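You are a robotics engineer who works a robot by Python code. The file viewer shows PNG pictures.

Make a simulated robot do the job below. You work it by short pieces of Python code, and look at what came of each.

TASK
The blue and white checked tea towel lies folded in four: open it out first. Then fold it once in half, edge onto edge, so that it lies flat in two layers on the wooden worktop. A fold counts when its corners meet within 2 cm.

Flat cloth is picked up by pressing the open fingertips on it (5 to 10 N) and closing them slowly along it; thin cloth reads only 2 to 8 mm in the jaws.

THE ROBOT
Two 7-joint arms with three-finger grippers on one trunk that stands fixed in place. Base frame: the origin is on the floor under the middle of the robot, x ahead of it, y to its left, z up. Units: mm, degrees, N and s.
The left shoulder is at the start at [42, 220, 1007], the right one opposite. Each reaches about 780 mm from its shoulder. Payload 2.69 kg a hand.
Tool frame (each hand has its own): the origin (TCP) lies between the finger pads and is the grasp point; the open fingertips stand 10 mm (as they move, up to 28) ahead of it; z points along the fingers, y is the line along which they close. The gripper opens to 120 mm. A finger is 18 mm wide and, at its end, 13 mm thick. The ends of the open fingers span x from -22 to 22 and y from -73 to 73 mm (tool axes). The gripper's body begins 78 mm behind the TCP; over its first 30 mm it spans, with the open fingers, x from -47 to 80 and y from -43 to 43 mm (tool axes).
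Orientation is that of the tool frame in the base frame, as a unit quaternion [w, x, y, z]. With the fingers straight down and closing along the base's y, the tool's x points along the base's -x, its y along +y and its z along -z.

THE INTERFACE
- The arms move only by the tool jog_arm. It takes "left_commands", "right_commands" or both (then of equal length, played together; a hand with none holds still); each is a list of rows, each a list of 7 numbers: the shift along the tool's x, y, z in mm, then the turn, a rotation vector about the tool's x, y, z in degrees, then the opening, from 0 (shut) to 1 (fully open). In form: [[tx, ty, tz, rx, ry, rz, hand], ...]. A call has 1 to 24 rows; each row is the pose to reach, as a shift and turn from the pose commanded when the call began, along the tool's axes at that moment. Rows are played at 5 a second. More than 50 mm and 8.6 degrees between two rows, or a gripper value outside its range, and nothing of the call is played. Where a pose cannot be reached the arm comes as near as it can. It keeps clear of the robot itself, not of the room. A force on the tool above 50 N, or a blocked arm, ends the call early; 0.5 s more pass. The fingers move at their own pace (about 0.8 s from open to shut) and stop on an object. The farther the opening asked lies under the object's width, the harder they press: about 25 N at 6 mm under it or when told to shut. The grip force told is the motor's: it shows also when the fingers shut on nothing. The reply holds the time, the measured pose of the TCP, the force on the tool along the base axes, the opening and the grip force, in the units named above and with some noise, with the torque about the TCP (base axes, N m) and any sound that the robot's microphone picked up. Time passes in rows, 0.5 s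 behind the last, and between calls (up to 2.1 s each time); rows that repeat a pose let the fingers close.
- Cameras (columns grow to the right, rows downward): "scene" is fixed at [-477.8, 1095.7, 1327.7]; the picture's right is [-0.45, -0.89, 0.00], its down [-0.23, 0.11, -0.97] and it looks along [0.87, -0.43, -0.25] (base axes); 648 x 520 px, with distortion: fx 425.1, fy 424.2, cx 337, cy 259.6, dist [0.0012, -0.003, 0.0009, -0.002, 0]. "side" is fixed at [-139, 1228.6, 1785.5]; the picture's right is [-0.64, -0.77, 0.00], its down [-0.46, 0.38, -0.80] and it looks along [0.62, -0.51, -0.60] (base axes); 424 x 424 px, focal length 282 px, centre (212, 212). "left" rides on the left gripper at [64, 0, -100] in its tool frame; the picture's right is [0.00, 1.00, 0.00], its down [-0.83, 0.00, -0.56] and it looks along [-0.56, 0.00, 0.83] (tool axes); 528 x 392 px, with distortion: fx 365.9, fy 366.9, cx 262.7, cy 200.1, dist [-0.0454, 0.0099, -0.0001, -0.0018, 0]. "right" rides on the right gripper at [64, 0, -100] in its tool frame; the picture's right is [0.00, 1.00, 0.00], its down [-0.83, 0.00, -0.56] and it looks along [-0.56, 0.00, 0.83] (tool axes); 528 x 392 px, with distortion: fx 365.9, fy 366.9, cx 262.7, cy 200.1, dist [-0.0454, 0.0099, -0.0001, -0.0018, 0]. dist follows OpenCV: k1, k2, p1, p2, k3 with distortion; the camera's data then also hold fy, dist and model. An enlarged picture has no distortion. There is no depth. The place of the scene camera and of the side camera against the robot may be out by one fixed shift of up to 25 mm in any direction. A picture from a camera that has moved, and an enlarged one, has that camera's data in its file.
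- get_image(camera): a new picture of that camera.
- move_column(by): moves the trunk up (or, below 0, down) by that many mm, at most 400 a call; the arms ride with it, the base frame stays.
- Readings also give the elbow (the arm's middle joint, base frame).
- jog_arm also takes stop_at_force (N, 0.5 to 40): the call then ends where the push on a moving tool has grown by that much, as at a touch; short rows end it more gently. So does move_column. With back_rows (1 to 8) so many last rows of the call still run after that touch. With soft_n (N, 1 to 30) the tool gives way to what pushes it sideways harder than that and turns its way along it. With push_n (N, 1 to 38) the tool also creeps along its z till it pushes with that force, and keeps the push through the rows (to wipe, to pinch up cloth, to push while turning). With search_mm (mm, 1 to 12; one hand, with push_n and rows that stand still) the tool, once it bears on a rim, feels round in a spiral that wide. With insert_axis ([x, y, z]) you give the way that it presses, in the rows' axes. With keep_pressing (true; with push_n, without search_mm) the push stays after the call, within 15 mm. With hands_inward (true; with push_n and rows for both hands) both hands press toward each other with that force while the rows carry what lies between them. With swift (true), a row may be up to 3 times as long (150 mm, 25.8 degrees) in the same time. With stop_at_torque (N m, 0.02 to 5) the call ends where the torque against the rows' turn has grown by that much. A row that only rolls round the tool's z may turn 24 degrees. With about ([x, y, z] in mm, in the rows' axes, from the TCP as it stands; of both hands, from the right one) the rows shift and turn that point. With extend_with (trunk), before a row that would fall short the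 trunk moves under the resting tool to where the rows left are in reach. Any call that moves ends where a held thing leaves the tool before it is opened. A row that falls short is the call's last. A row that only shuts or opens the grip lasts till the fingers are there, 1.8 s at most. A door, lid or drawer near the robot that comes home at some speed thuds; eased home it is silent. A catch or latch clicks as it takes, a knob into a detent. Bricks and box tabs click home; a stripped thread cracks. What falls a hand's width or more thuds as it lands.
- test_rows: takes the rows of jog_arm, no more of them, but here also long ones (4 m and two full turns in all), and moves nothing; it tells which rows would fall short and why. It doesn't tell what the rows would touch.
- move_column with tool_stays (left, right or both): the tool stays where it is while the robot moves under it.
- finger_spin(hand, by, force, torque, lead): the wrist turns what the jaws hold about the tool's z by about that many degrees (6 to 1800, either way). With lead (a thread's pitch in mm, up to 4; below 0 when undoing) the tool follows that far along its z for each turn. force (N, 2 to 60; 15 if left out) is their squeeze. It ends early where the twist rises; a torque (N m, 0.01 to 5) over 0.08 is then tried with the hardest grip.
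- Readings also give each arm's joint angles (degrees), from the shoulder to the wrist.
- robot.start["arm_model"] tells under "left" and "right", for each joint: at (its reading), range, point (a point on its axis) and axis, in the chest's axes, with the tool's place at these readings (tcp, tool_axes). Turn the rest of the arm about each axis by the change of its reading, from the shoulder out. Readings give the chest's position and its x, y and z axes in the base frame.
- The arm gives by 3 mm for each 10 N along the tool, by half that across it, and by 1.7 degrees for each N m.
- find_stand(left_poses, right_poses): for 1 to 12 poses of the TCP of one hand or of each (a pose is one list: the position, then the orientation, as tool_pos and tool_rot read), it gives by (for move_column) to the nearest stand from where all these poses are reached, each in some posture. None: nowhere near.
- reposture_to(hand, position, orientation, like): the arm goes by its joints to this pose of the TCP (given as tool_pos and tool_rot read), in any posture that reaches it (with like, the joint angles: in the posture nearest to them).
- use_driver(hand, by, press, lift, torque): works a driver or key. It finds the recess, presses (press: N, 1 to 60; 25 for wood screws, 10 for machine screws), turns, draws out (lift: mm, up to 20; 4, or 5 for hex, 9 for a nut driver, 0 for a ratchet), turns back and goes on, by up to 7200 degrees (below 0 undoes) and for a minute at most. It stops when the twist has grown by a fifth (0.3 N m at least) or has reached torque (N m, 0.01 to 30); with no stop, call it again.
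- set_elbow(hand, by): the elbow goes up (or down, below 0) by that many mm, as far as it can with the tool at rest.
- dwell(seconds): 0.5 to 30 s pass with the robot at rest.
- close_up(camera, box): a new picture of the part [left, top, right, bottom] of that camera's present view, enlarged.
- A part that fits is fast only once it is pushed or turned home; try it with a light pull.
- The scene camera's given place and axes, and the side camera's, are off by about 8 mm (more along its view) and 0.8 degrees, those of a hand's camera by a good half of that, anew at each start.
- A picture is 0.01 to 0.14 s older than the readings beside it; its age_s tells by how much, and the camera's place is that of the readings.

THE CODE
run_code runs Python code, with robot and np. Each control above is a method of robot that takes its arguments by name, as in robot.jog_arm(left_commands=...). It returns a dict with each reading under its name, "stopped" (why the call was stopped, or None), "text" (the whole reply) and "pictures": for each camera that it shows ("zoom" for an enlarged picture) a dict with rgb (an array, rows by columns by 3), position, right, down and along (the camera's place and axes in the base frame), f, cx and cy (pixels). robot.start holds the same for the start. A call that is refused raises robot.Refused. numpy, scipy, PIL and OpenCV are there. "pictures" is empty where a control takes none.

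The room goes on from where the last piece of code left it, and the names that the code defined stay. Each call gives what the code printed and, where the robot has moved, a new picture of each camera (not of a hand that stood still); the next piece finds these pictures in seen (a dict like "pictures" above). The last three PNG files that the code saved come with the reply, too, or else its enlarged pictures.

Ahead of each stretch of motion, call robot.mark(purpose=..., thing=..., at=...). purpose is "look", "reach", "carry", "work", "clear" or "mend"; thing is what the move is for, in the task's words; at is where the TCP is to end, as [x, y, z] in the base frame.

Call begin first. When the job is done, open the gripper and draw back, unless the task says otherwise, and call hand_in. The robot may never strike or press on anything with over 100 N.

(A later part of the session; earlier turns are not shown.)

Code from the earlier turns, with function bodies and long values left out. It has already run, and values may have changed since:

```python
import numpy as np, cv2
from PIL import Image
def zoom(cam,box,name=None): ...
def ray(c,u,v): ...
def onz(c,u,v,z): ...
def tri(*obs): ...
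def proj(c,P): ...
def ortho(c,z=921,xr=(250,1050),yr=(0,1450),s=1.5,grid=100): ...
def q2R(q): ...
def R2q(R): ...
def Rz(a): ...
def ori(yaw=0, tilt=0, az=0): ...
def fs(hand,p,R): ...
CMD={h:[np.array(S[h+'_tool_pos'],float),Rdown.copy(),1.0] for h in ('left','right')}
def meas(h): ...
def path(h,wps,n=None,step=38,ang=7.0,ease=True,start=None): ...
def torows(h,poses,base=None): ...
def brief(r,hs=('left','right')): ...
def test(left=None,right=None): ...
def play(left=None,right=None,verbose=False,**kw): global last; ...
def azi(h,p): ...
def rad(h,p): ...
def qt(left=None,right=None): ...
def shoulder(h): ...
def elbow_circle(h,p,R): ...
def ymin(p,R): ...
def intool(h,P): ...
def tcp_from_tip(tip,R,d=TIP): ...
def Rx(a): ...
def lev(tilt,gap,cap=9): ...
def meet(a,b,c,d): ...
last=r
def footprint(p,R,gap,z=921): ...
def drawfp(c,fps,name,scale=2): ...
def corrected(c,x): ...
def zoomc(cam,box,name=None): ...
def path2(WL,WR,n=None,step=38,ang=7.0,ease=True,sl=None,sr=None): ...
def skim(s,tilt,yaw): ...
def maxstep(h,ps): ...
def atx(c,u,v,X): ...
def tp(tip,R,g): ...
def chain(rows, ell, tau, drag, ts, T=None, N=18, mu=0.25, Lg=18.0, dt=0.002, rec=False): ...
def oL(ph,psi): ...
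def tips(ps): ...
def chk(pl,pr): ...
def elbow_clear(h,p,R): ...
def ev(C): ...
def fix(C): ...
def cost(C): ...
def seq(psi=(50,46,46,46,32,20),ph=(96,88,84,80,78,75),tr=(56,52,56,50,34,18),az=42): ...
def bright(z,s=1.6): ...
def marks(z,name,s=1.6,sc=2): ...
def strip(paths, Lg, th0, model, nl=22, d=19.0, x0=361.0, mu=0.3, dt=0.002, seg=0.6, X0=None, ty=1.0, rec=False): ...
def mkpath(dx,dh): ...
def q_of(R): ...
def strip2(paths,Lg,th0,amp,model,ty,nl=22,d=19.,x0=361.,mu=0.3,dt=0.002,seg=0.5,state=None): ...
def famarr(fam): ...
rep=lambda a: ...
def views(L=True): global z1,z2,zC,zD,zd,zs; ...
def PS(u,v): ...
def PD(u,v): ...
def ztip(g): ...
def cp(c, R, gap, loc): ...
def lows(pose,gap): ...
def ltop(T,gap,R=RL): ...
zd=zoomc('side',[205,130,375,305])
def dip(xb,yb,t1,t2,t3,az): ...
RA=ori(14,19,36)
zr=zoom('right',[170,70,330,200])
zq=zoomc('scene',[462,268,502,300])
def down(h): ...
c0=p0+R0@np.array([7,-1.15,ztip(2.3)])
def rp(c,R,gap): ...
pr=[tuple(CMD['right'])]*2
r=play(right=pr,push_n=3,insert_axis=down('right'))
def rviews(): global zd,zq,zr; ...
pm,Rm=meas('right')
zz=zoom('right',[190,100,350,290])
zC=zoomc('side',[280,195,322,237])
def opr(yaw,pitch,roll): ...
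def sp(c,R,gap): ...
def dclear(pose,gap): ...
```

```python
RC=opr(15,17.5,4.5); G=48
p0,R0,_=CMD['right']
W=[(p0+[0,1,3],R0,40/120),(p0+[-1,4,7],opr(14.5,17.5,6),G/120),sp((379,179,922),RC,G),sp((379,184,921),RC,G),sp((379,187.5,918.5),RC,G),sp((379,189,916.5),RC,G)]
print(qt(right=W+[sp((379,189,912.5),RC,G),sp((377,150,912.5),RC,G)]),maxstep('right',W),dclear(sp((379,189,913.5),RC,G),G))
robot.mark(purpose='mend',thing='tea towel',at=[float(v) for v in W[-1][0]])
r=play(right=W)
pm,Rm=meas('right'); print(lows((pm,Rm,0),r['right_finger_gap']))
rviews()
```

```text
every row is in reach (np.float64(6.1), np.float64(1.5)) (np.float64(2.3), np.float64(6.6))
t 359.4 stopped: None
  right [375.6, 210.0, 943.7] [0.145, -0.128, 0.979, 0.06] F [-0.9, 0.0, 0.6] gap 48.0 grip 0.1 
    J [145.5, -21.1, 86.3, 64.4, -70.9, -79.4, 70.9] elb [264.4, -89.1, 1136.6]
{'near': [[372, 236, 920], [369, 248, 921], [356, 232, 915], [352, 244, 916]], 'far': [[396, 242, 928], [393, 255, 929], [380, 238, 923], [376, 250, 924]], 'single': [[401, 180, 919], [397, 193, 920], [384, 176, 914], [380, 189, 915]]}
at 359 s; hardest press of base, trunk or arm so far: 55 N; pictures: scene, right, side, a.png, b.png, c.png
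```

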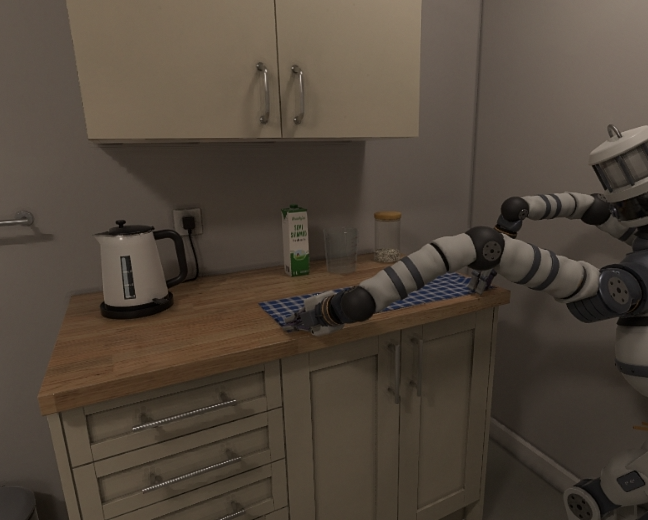

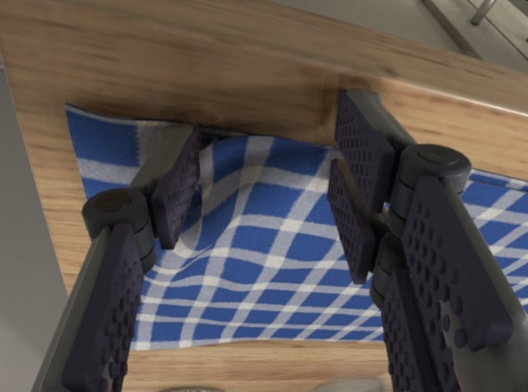

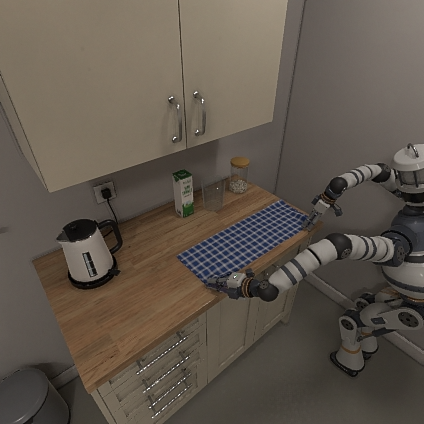

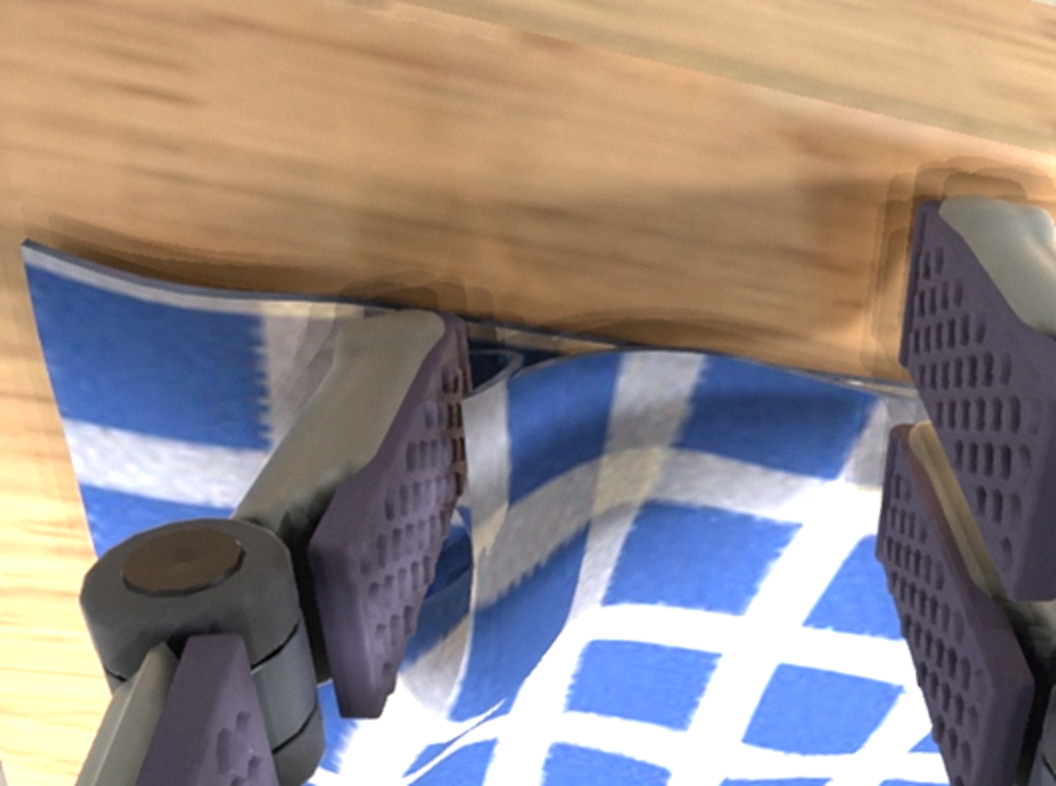

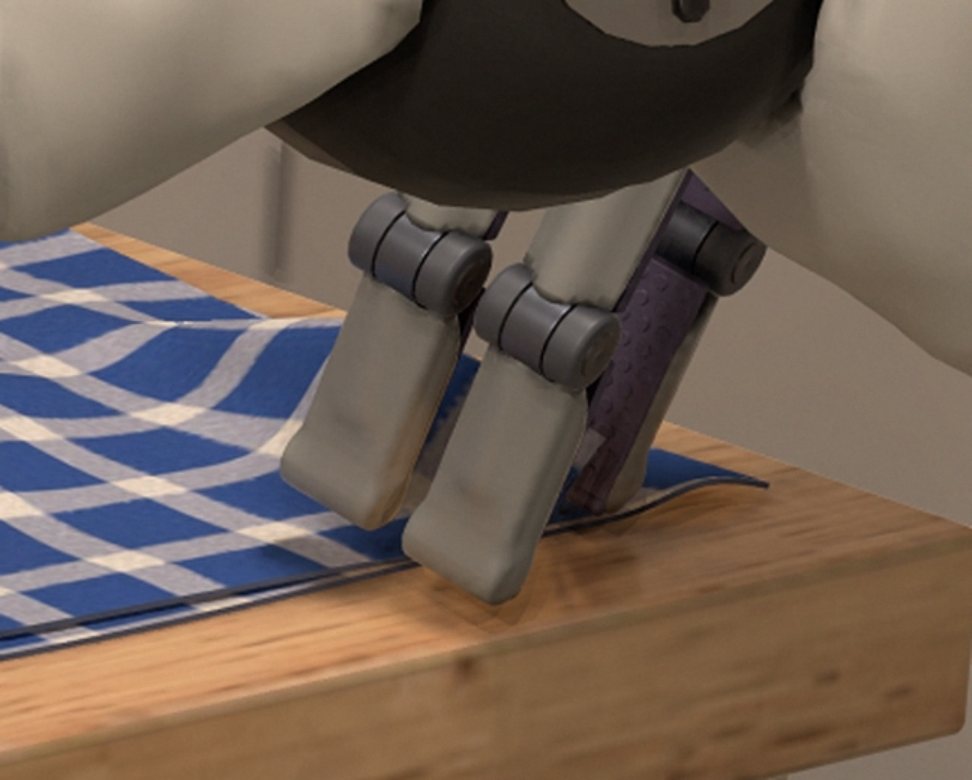

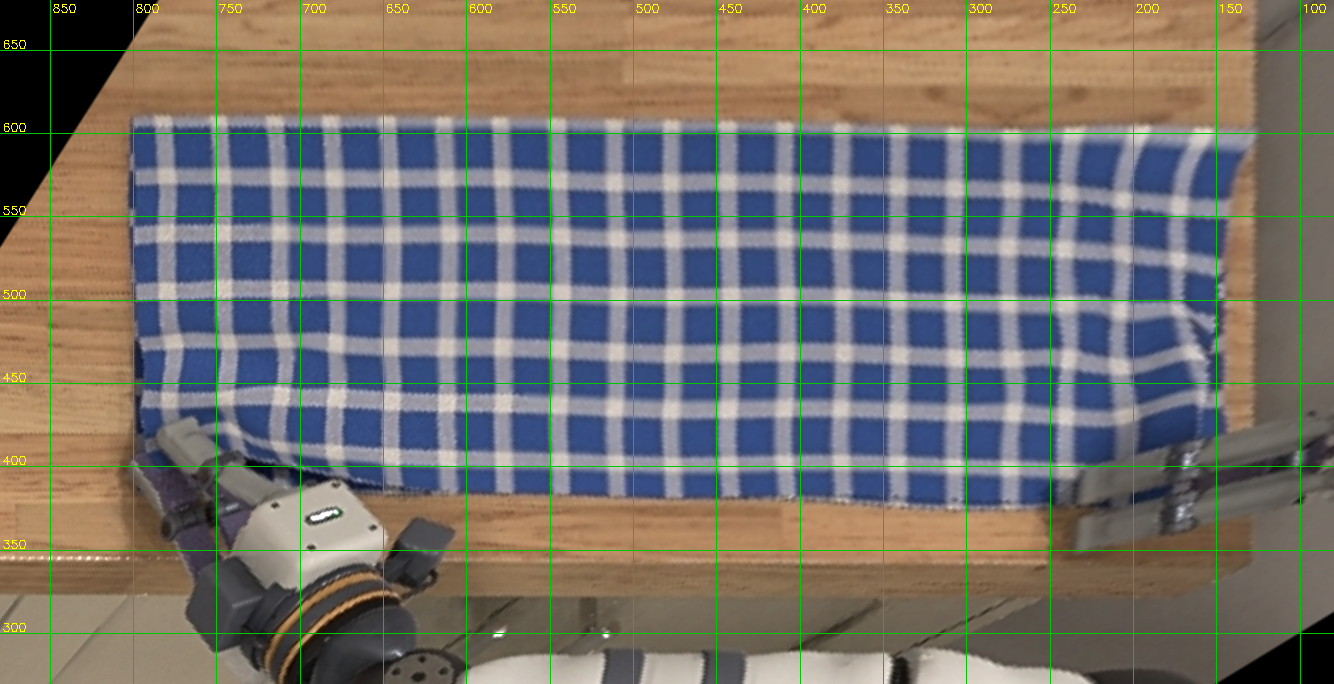

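```python
zz=zoom('right',[160,105,240,175]); Image.fromarray(cv2.resize(bright(zz,2.4),None,fx=2,fy=2,interpolation=cv2.INTER_CUBIC)).save('a.png')
zq=zoomc('scene',[476,280,496,296]); Image.fromarray(cv2.resize(bright(zq,2.2),None,fx=1.5,fy=1.5)).save('b.png')
for u,v in [(470,350),(520,355),(470,330)]: print(onz(zr,u/2,v/2,915).round(1))
```

```text
[381.8 190.  915. ]
[381.3 195.7 915. ]
[378.8 189.5 915. ]
at 359 s; hardest press of base, trunk or arm so far: 55 N; pictures: a.png, b.png
```

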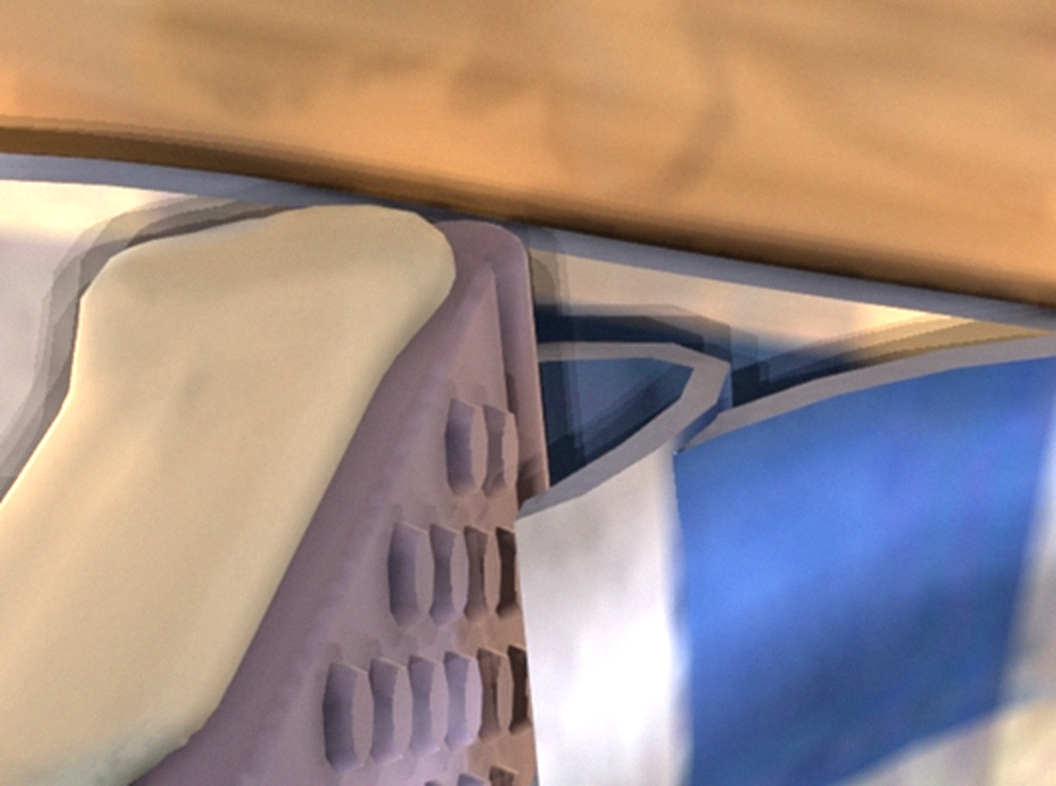

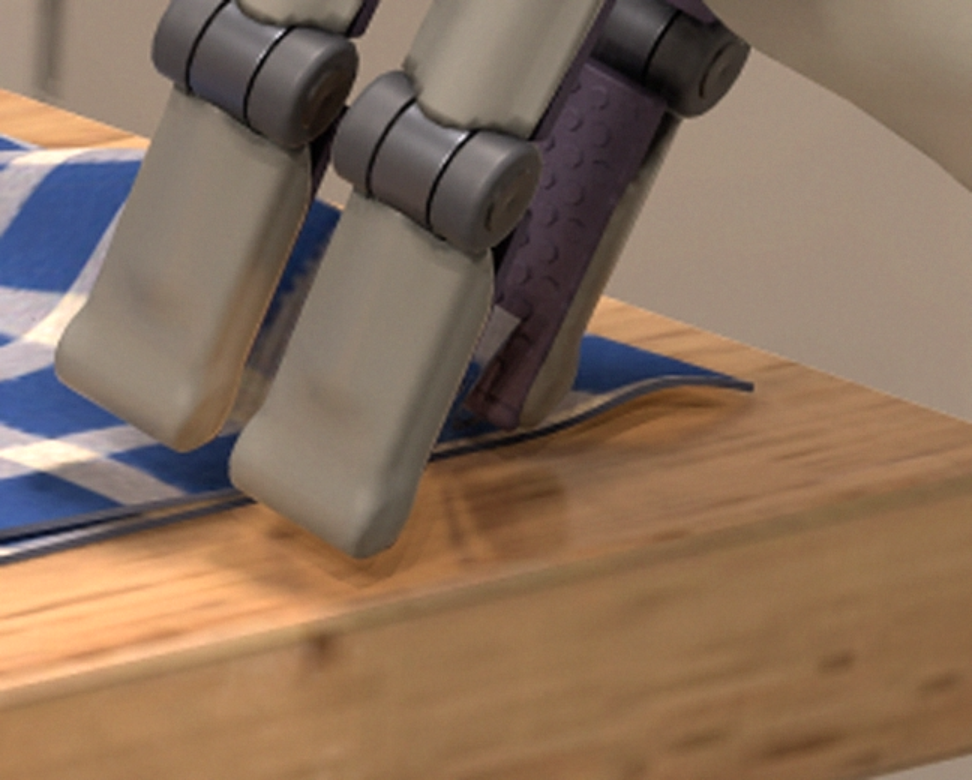

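```python
p0,R0,g0=CMD['right']
robot.mark(purpose='work',thing='tea towel',at=[float(v) for v in p0+[-2,-40,-2]])
play(right=[(p0+[2.5,0.5,0],R0,g0)])
p0,R0,g0=CMD['right']
pr=[(p0,R0,g0)]*3+[(p0+[-0.11*d,-d,0],R0,g0) for d in (2,6,11,17,23,29,34,38,41)]
r=play(right=pr,push_n=3,insert_axis=down('right'))
print(r['left_contact_force'],r['left_tool_pos'])
pm,Rm=meas('right'); print(lows((pm,Rm,0),r['right_finger_gap']))
rviews()
```

```text
t 360.2 stopped: None
  right [376.5, 210.3, 944.1] [0.145, -0.128, 0.979, 0.06] F [-0.3, -0.8, -0.2] gap 48.0 grip 0.0 
    J [149.7, -21.7, 81.5, 63.5, -64.3, -76.0, 68.7] elb [257.2, -85.1, 1148.3]
t 363.2 stopped: None
  right [373.0, 170.9, 941.0] [0.146, -0.127, 0.979, 0.061] F [1.1, 1.9, 3.0] gap 48.1 grip 0.0 
    J [151.7, -12.6, 80.3, 78.0, -64.5, -72.2, 72.9] elb [266.7, -128.5, 1164.8]
[0.9, -0.2, 6.6] [389.9, 777.9, 932.9]
{'near': [[370, 197, 918], [366, 210, 919], [353, 193, 912], [350, 205, 913]], 'far': [[394, 203, 926], [390, 216, 927], [377, 199, 920], [374, 211, 921]], 'single': [[398, 141, 917], [395, 154, 918], [381, 137, 911], [378, 150, 912]]}
at 363 s; hardest press of base, trunk or arm so far: 55 N; pictures: scene, right, side, a.png, b.png, c.png
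```

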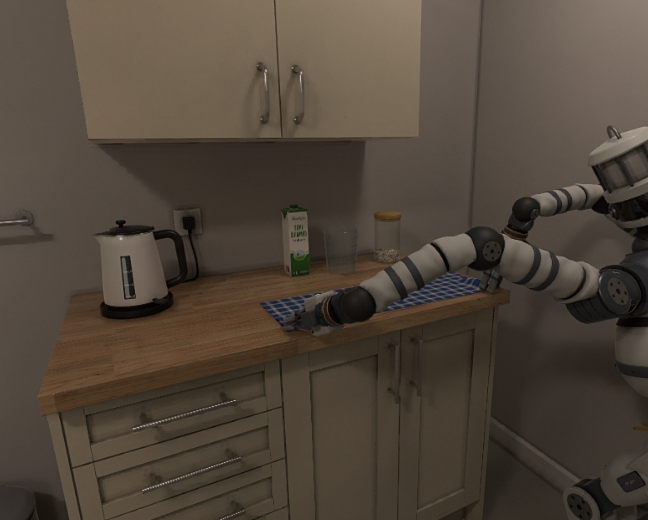

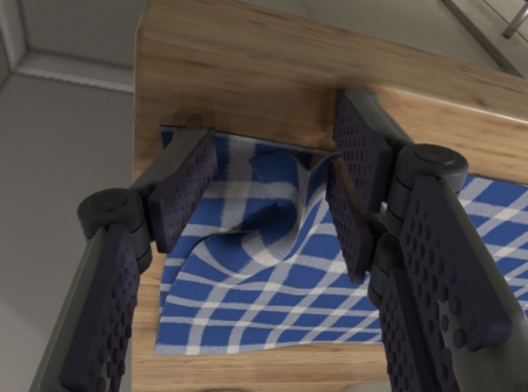

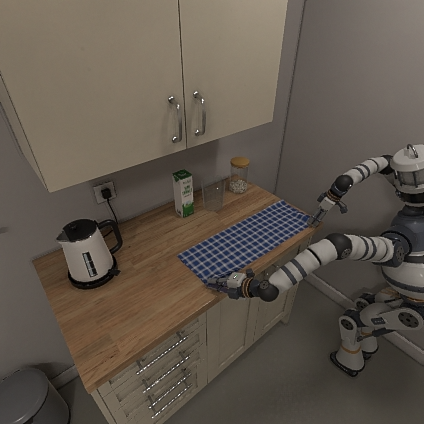

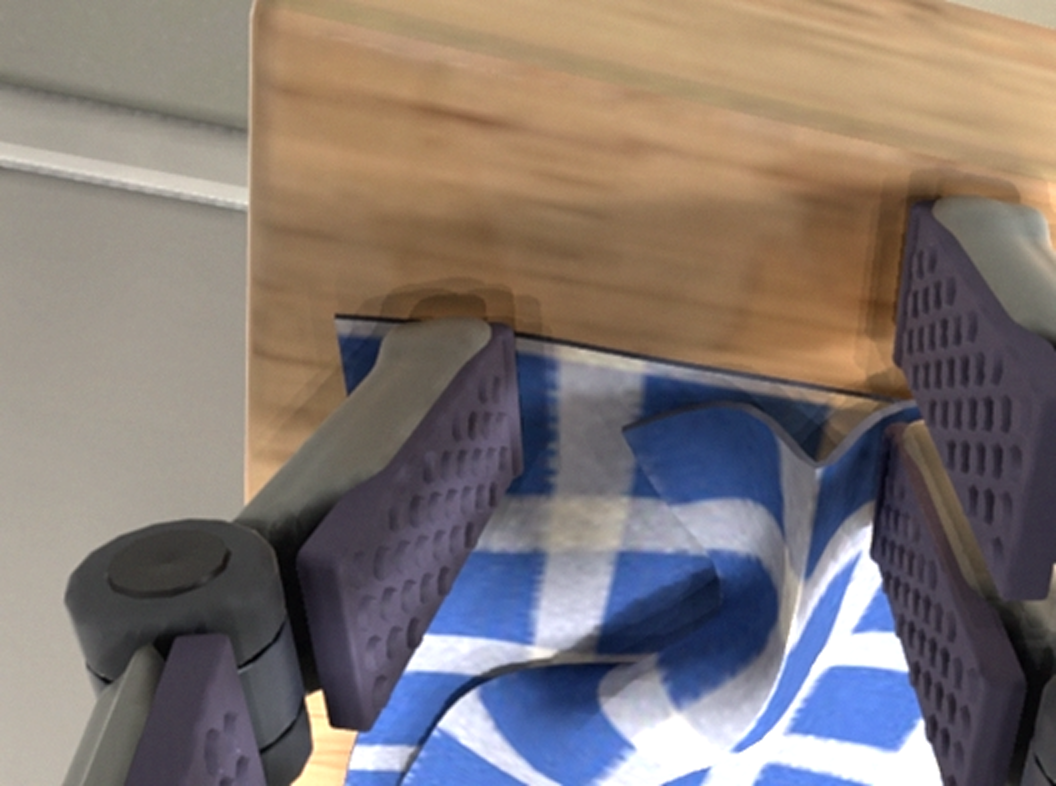

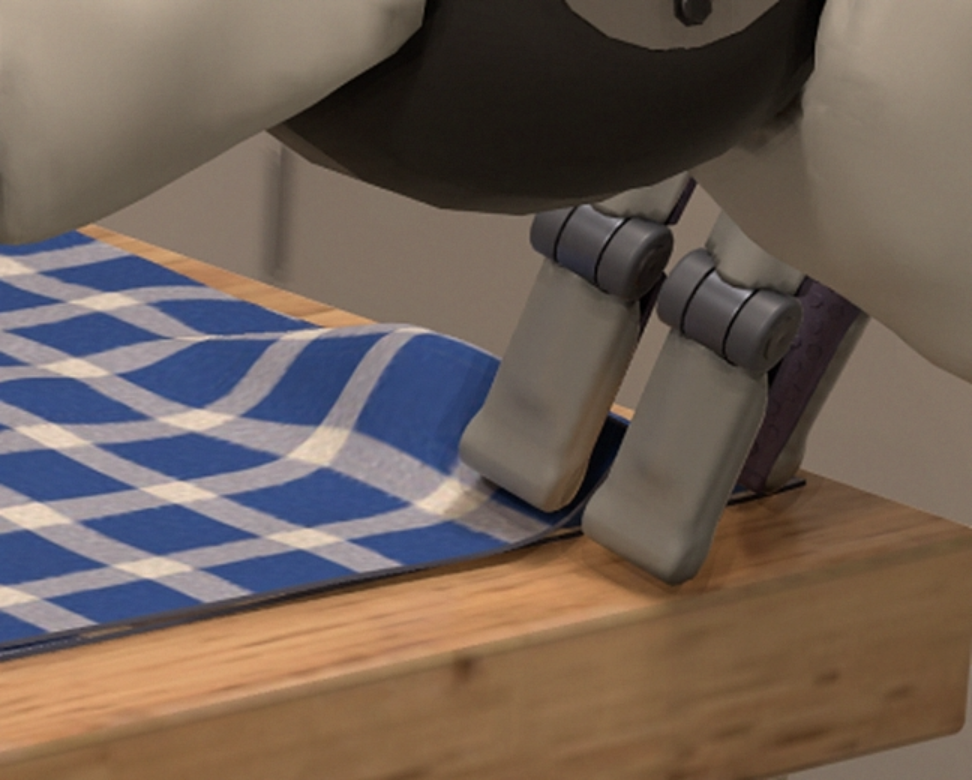

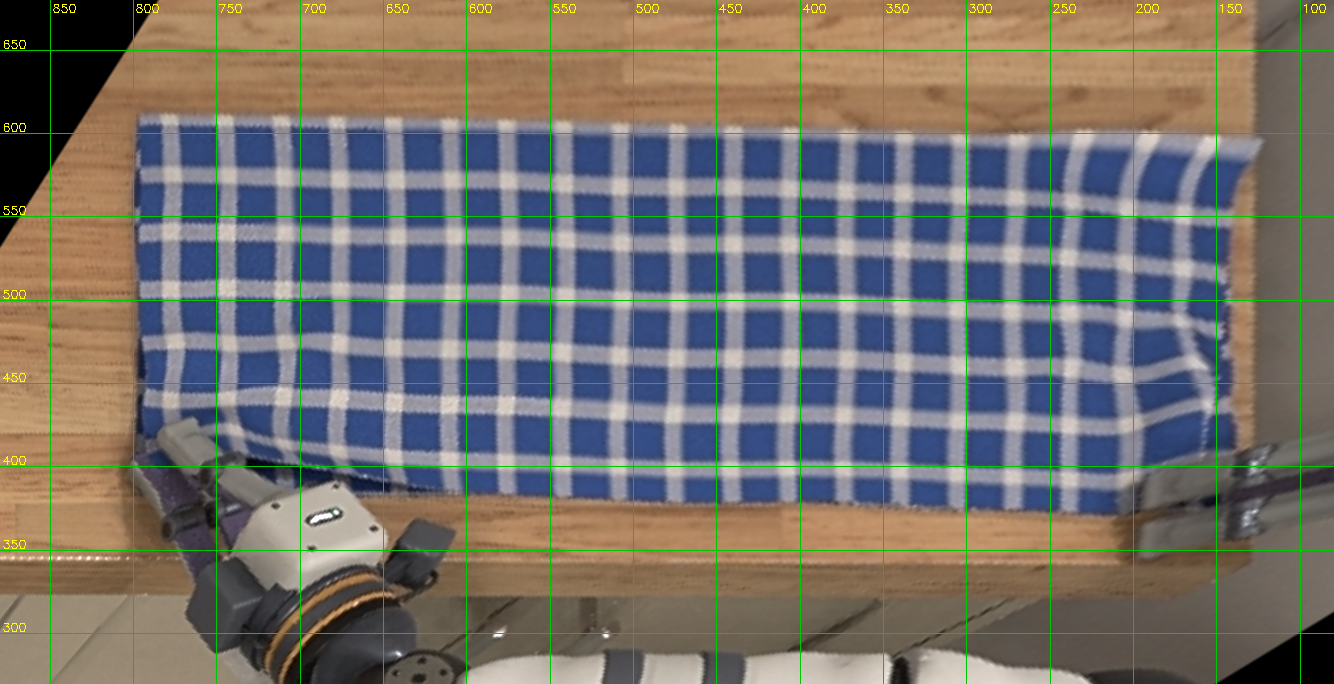

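```python
for n,(u,v),z in [('low corner',(336,316),913),('top corner',(623,429),914.5),('top corner',(623,429),918),('foot',(735,403),915),('apex',(818,467),926),('apex',(818,467),930),('inner foot',(905,403),915),('edge',(718,575),918),('edge',(718,575),925),('edge2',(640,658),916),('edge3',(470,682),916),('low hem',(700,368),913)]:
    print(n,onz(zr,u/2,v/2,z).round(1))
print(onz(zq,805/1.5,482/1.5,922))
zz=zoom('right',[200,120,360,290]); Image.fromarray(cv2.resize(bright(zz,1.8),None,fx=2,fy=2,interpolation=cv2.INTER_CUBIC)).save('a.png')
zC=zoomc('side',[280,195,325,240]); Image.fromarray(cv2.resize(bright(zC,1.5),None,fx=2,fy=2,interpolation=cv2.INTER_CUBIC)).save('b.png')
print(last['right_joint angles'],last['right_elbow'])
```

```text
low corner [374.8 133.8 913. ]
top corner [384.  168.2 914.5]
top corner [380.7 167.1 918. ]
foot [376.7 180.  915. ]
apex [374.5 187.9 926. ]
apex [370.7 185.7 930. ]
inner foot [372.6 200.4 915. ]
edge [405.2 186.7 918. ]
edge [396.8 183.2 925. ]
edge2 [429.3 182.2 916. ]
edge3 [439.8 158.  916. ]
low hem [374. 175. 913.]
[374.27679263 136.21820728 922.        ]
[151.7, -12.6, 80.3, 78.0, -64.5, -72.2, 72.9] [266.7, -128.5, 1164.8]
at 363 s; hardest press of base, trunk or arm so far: 55 N; pictures: a.png, b.png
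```

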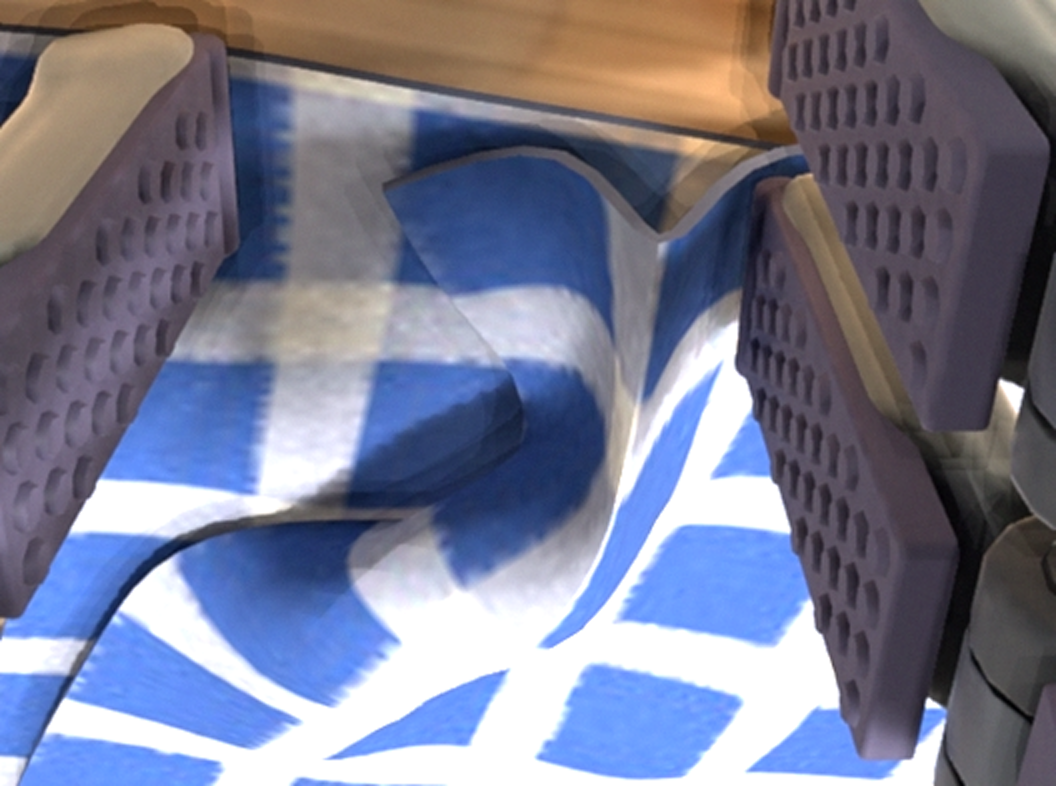

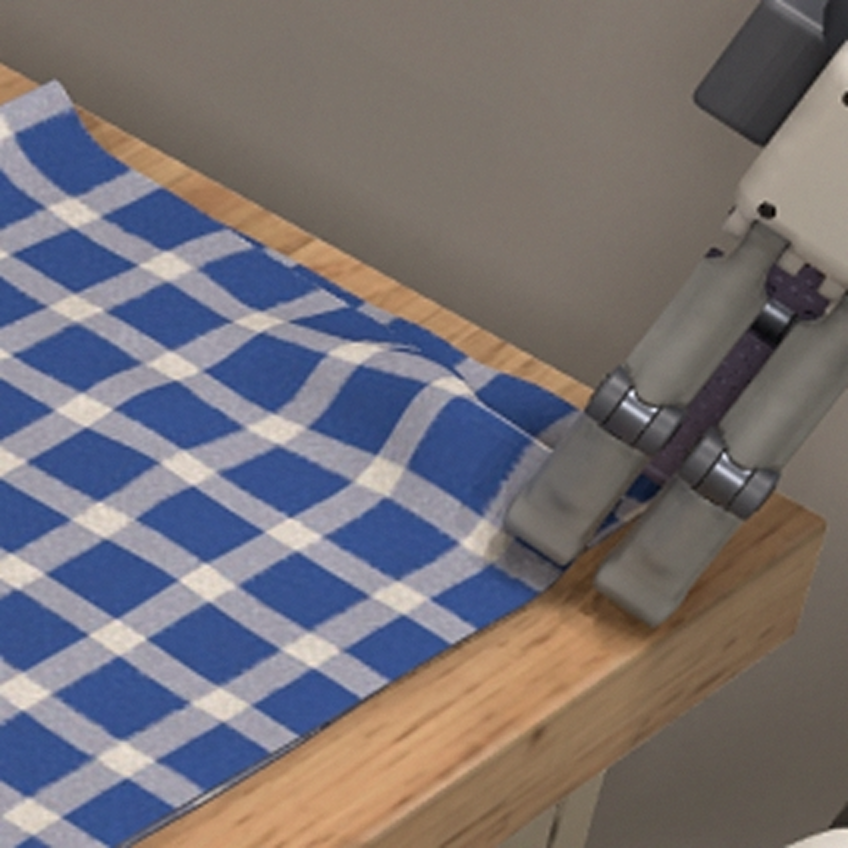

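```python
def npose(c,R,gap): return (np.array(c,float)-R@np.array([21,gap/2,ztip(gap)]),R,gap/120)
for gap in (1,84):
  for yaw in (-35,-25,-15,-5):
    for pitch,roll in ((10,6),(14,9),(18,12),(22,14),(12,12),(16,16)):
        if gap<5 and pitch-roll<3: continue
        R=opr(yaw,pitch,roll)
        ps=[npose((386,179,940),R,gap),npose((386,179,913),R,gap),npose((380,140,913),R,gap)]
        t=qt(right=ps)
        print(gap,yaw,pitch,roll,'OK' if 'every' in t else t[28:100],round(min(ymin(p,R) for p,R,g in ps)),ps[1][0].round())
```

```text
1 -35 10 6  row 2 (row 2: the arm would meet the robot's body; short by 14.0 mm and -132 [397. 167. 942.]
1 -35 14 9 OK -137 [395. 167. 943.]
1 -35 18 12 OK -140 [392. 167. 943.]
1 -35 22 14 OK -138 [390. 167. 944.]
1 -25 10 6 OK -138 [399. 169. 942.]
1 -25 14 9 OK -146 [397. 169. 943.]
1 -25 18 12 OK -153 [394. 168. 943.]
1 -25 22 14 OK -154 [392. 168. 944.]
1 -15 10 6 OK -143 [401. 172. 942.]
1 -15 14 9 OK -155 [398. 171. 943.]
1 -15 18 12 OK -165 [396. 170. 943.]
1 -15 22 14 OK -169 [394. 169. 944.]
1 -5 10 6 OK -147 [402. 174. 942.]
1 -5 14 9 OK -162 [400. 173. 943.]
1 -5 18 12 OK -176 [397. 172. 943.]
1 -5 22 14 OK -183 [395. 171. 944.]
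84 -35 10 6 OK -172 [375. 133. 932.]
84 -35 14 9 OK -174 [374. 133. 930.]
84 -35 18 12 OK -174 [372. 133. 929.]
84 -35 22 14 OK -170 [371. 133. 929.]
84 -35 12 12 OK -189 [374. 132. 927.]
84 -35 16 16 OK -192 [373. 131. 925.]
84 -25 10 6 OK -180 [383. 132. 932.]
84 -25 14 9 OK -186 [382. 131. 930.]
84 -25 18 12 OK -190 [381. 131. 929.]
84 -25 22 14 OK -190 [379. 131. 929.]
84 -25 12 12 OK -201 [382. 130. 927.]
84 -25 16 16 OK -208 [381. 130. 925.]
84 -15 10 6 OK -186 [392. 132. 932.]
84 -15 14 9 OK -196 [390. 131. 930.]
84 -15 18 12 OK -205 [389. 131. 929.]
84 -15 22 14 OK -207 [388. 131. 929.]
84 -15 12 12 OK -210 [391. 130. 927.]
84 -15 16 16 OK -222 [390. 130. 925.]
84 -5 10 6 OK -190 [400. 134. 932.]
84 -5 14 9 OK -204 [398. 133. 930.]
84 -5 18 12 OK -216 [397. 132. 929.]
84 -5 22 14 OK -222 [396. 132. 929.]
84 -5 12 12 OK -216 [399. 132. 927.]
84 -5 16 16 OK -232 [398. 131. 925.]
at 363 s; hardest press of base, trunk or arm so far: 55 N; pictures: scene, side
```

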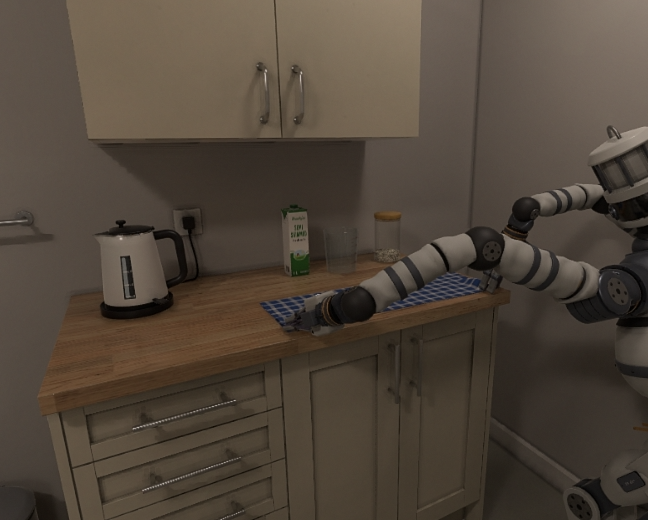

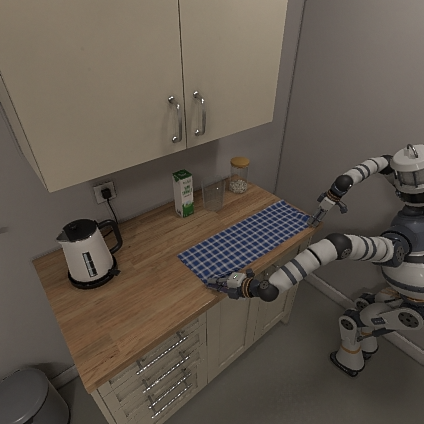

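```python
RD=opr(-25,14,9); GD=84
p0,R0,g0=CMD['right']
W=[(p0+[0,0,16],R0,52/120),npose((368,188,940),opr(2,16,6),66),npose((380,176,942),opr(-16,14.5,8),80),npose((385,174,934),RD,GD),npose((386,175,925),RD,GD)]
pr=path('right',W,n=11)
print(qt(right=pr),round(min(ymin(p,R) for p,R,g in pr)),maxstep('right',pr))
for q in pr:
    L=lows(q,q[2]*120); print(round(q[2]*120),L['near'][2],L['single'][2],L['single'][1])
```

```text
every row is in reach -151 (np.float64(11.2), np.float64(4.9))
50 [353, 194, 924] [382, 136, 923] [395, 153, 929]
55 [354, 195, 932] [381, 132, 930] [395, 149, 937]
60 [360, 193, 937] [384, 122, 934] [399, 137, 940]
65 [367, 188, 939] [384, 111, 935] [400, 125, 941]
69 [369, 185, 941] [380, 103, 935] [398, 115, 941]
73 [372, 181, 941] [376, 94, 934] [394, 105, 941]
77 [376, 178, 942] [371, 88, 933] [391, 96, 940]
80 [380, 176, 942] [366, 83, 932] [387, 90, 938]
83 [382, 175, 938] [360, 81, 927] [381, 86, 934]
84 [384, 174, 933] [357, 81, 921] [378, 85, 927]
84 [385, 175, 925] [358, 82, 913] [379, 86, 919]
at 363 s; hardest press of base, trunk or arm so far: 55 N; pictures: scene, side
```

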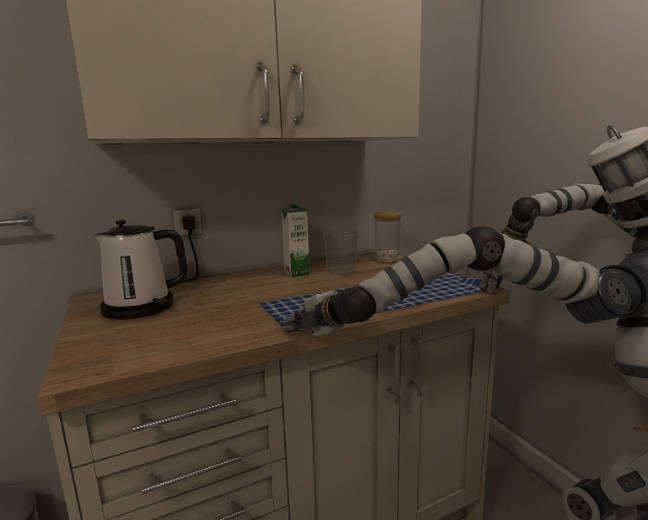

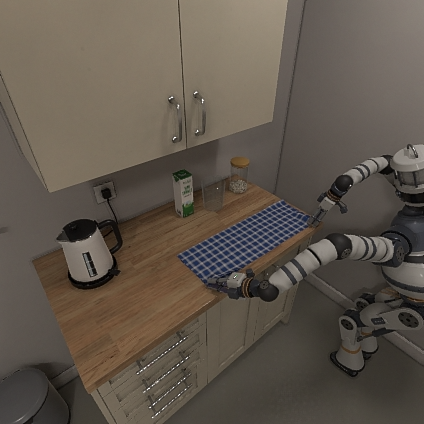

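```python
robot.mark(purpose='mend',thing='tea towel',at=[float(v) for v in pr[-1][0]])
r=play(right=pr)
pm,Rm=meas('right'); print(lows((pm,Rm,0),r['right_finger_gap']))
def rviews():
    global zr,zq,zd
    zr=zoom('right',[220,30,500,240]); Image.fromarray(cv2.resize(bright(zr,1.8),None,fx=2,fy=2,interpolation=cv2.INTER_CUBIC)).save('a.png')
    zq=zoomc('scene',[450,258,510,306]); Image.fromarray(cv2.resize(bright(zq,1.8),None,fx=1.5,fy=1.5)).save('b.png')
    zd=zoomc('side',[170,160,335,325]); Image.fromarray(ortho(zd,z=922,xr=(270,680),yr=(80,880),s=0.6,grid=50)).save('c.png')
rviews()
```

```text
t 366.0 stopped: None
  right [381.2, 126.3, 939.9] [0.135, 0.215, 0.966, 0.052] F [0.0, -0.5, 0.7] gap 84.2 grip 0.1 
    J [154.9, -9.5, 76.5, 81.7, -62.0, -75.2, 110.6] elb [262.4, -143.0, 1180.0]
{'near': [[400, 167, 927], [405, 179, 929], [384, 175, 923], [390, 186, 925]], 'far': [[423, 156, 933], [428, 167, 935], [407, 163, 929], [412, 175, 931]], 'single': [[372, 74, 915], [378, 85, 917], [357, 81, 910], [362, 93, 912]]}
at 366 s; hardest press of base, trunk or arm so far: 55 N; pictures: scene, right, side, a.png, b.png, c.png
```

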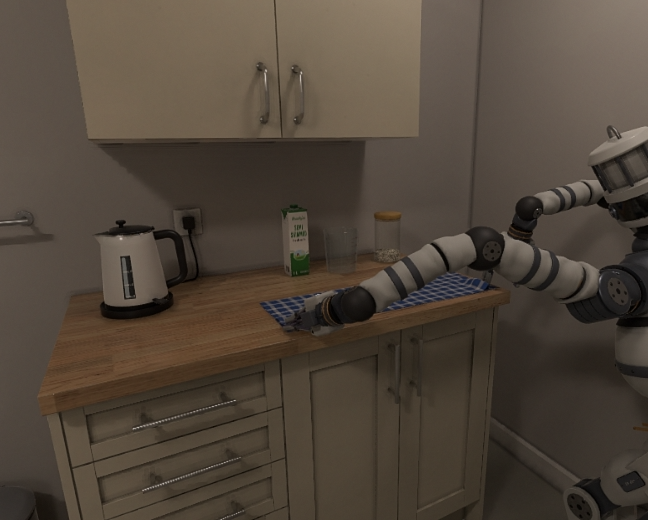

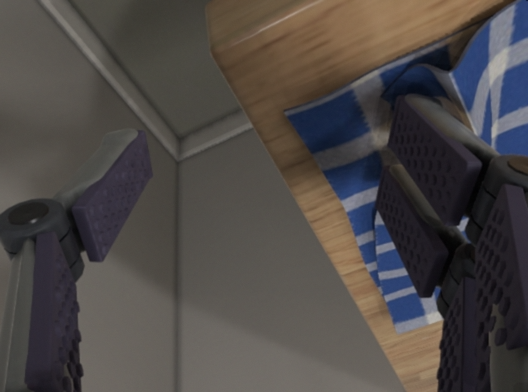

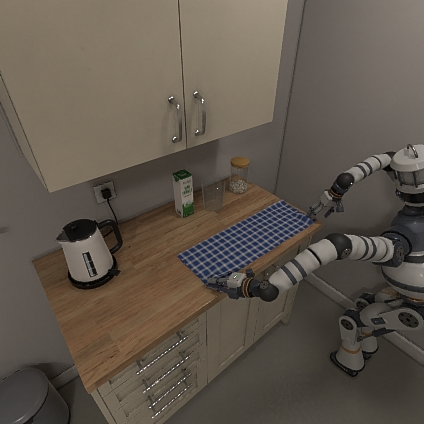

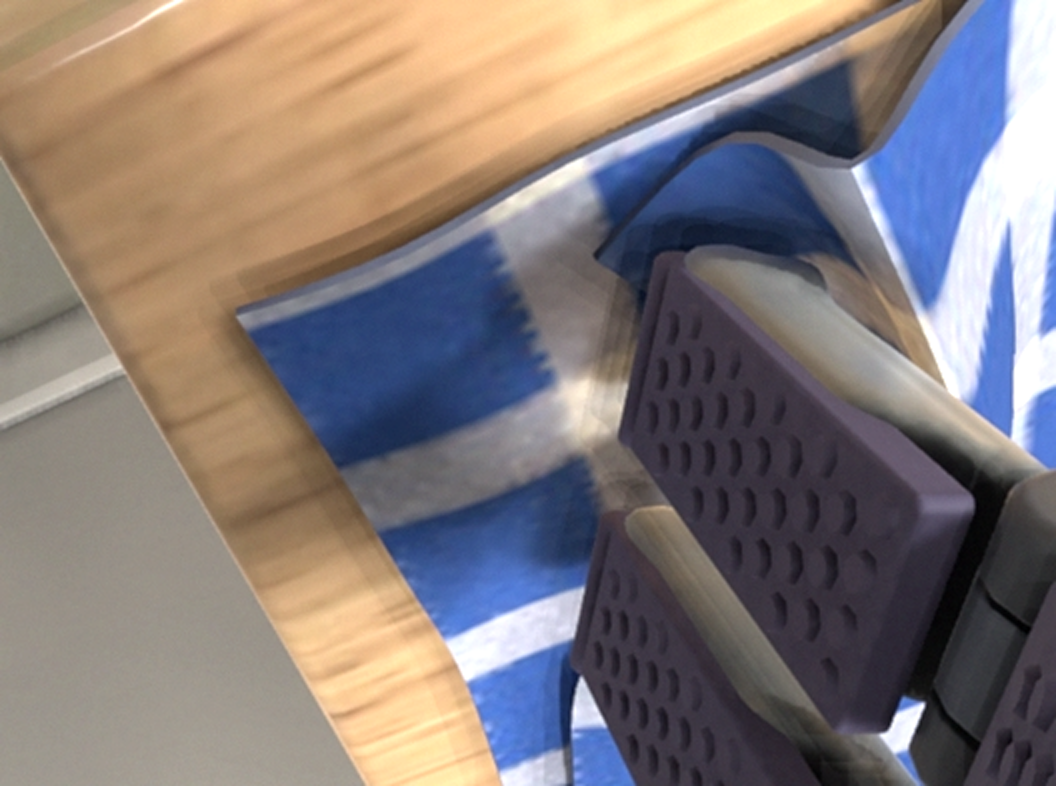

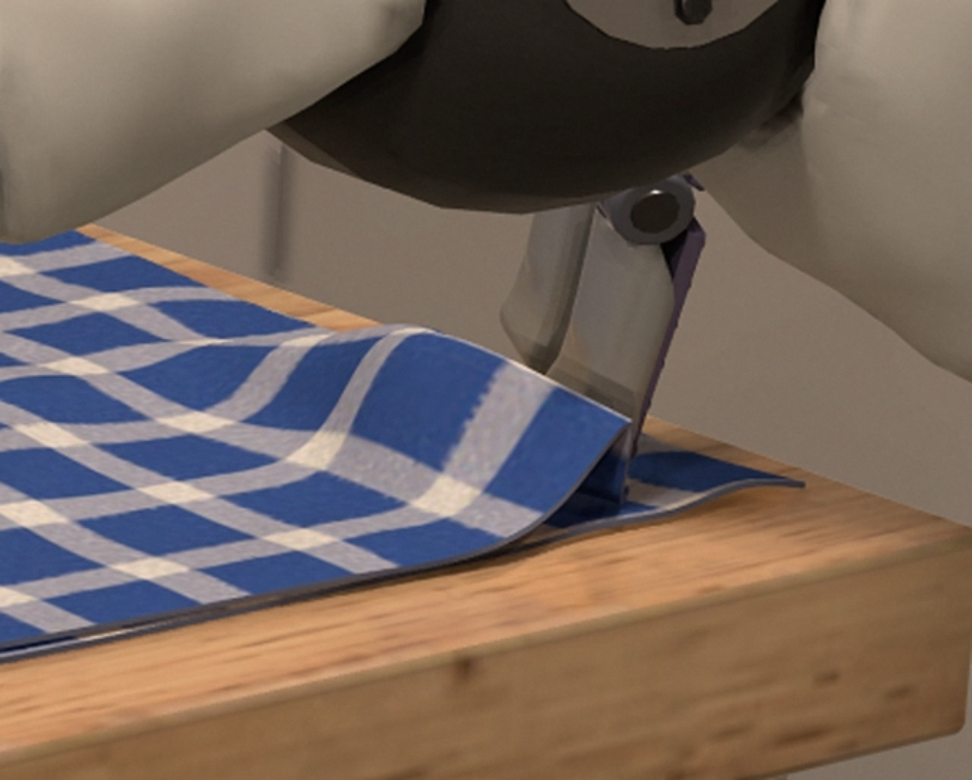

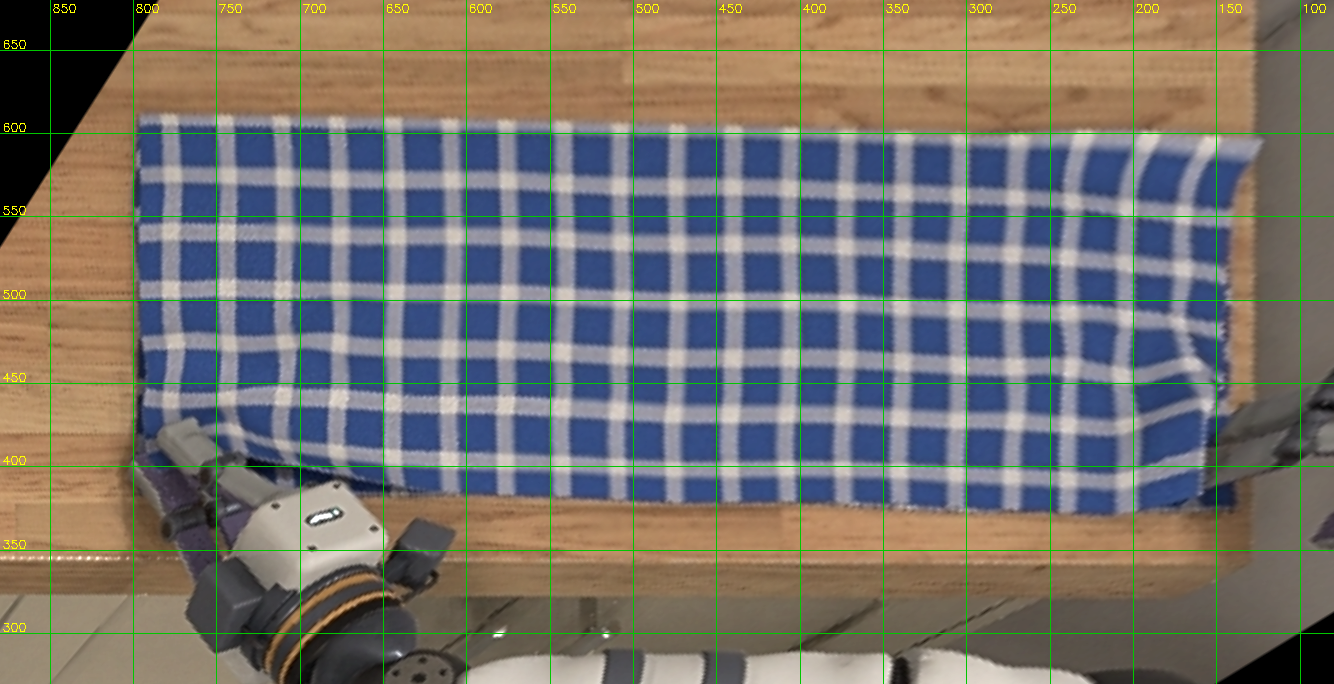

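```python
for n,(u,v),z in [('low corner',(237,312),914),('top corner',(596,257),914.5),('top corner',(596,257),917),('hem',(670,178),914.5),('foot',(738,134),915),('apex',(853,164),928),('apex',(853,164),932),('edge',(640,292),914.5),('pad corner',(657,254),923),('low hem',(700,98),913)]:
    print(n,onz(zr,u/2,v/2,z).round(1))
print(tri((zq,628/1.5,421/1.5),(zr,853/2,164/2)))
print(pm+Rm@np.array([22,42.1,ztip(84.2)]),CMD['right'][0],pm)
```

```text
low corner [373.9 140.4 914. ]
top corner [385.3 173.4 914.5]
top corner [383.2 172.8 917. ]
hem [380.4 181.2 914.5]
foot [378.6 187.5 915. ]
apex [376.2 191.3 928. ]
apex [372.7 189.4 932. ]
edge [391.7 176.8 914.5]
pad corner [380.8 176.5 923. ]
low hem [374.8 185.3 913. ]
(array([367.6, 186.5, 941.5]), [2.5, 2.5])
[384.48242607 174.55798015 922.5209131 ] [381.90895154 127.33019325 942.40238071] [381.2 126.3 939.9]
at 366 s; hardest press of base, trunk or arm so far: 55 N; pictures: none, as the robot has not moved
```

```python
p0,R0,g0=CMD['right']
W=[(p0+[3,2,-1],R0,g0),(p0+[5.5,3.5,-3],R0,g0),(p0+[6,4,-5.5],R0,g0),(p0+[6,4,-7.5],R0,g0)]
robot.mark(purpose='mend',thing='tea towel',at=[float(v) for v in W[-1][0]])
r=play(right=W)
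pm,Rm=meas('right'); print(pm+Rm@np.array([22,42.1,ztip(84.2)]))
rviews()
```

```text
t 367.1 stopped: None
  right [388.8, 128.7, 934.3] [0.135, 0.215, 0.966, 0.051] F [0.4, 0.3, 0.8] gap 84.2 grip 0.0 
    J [153.9, -10.6, 75.6, 80.1, -62.3, -74.6, 109.8] elb [264.6, -141.2, 1175.0]
[392.08795629 176.92343429 916.82632383]
at 367 s; hardest press of base, trunk or arm so far: 55 N; pictures: scene, right, side, a.png, b.png, c.png
```

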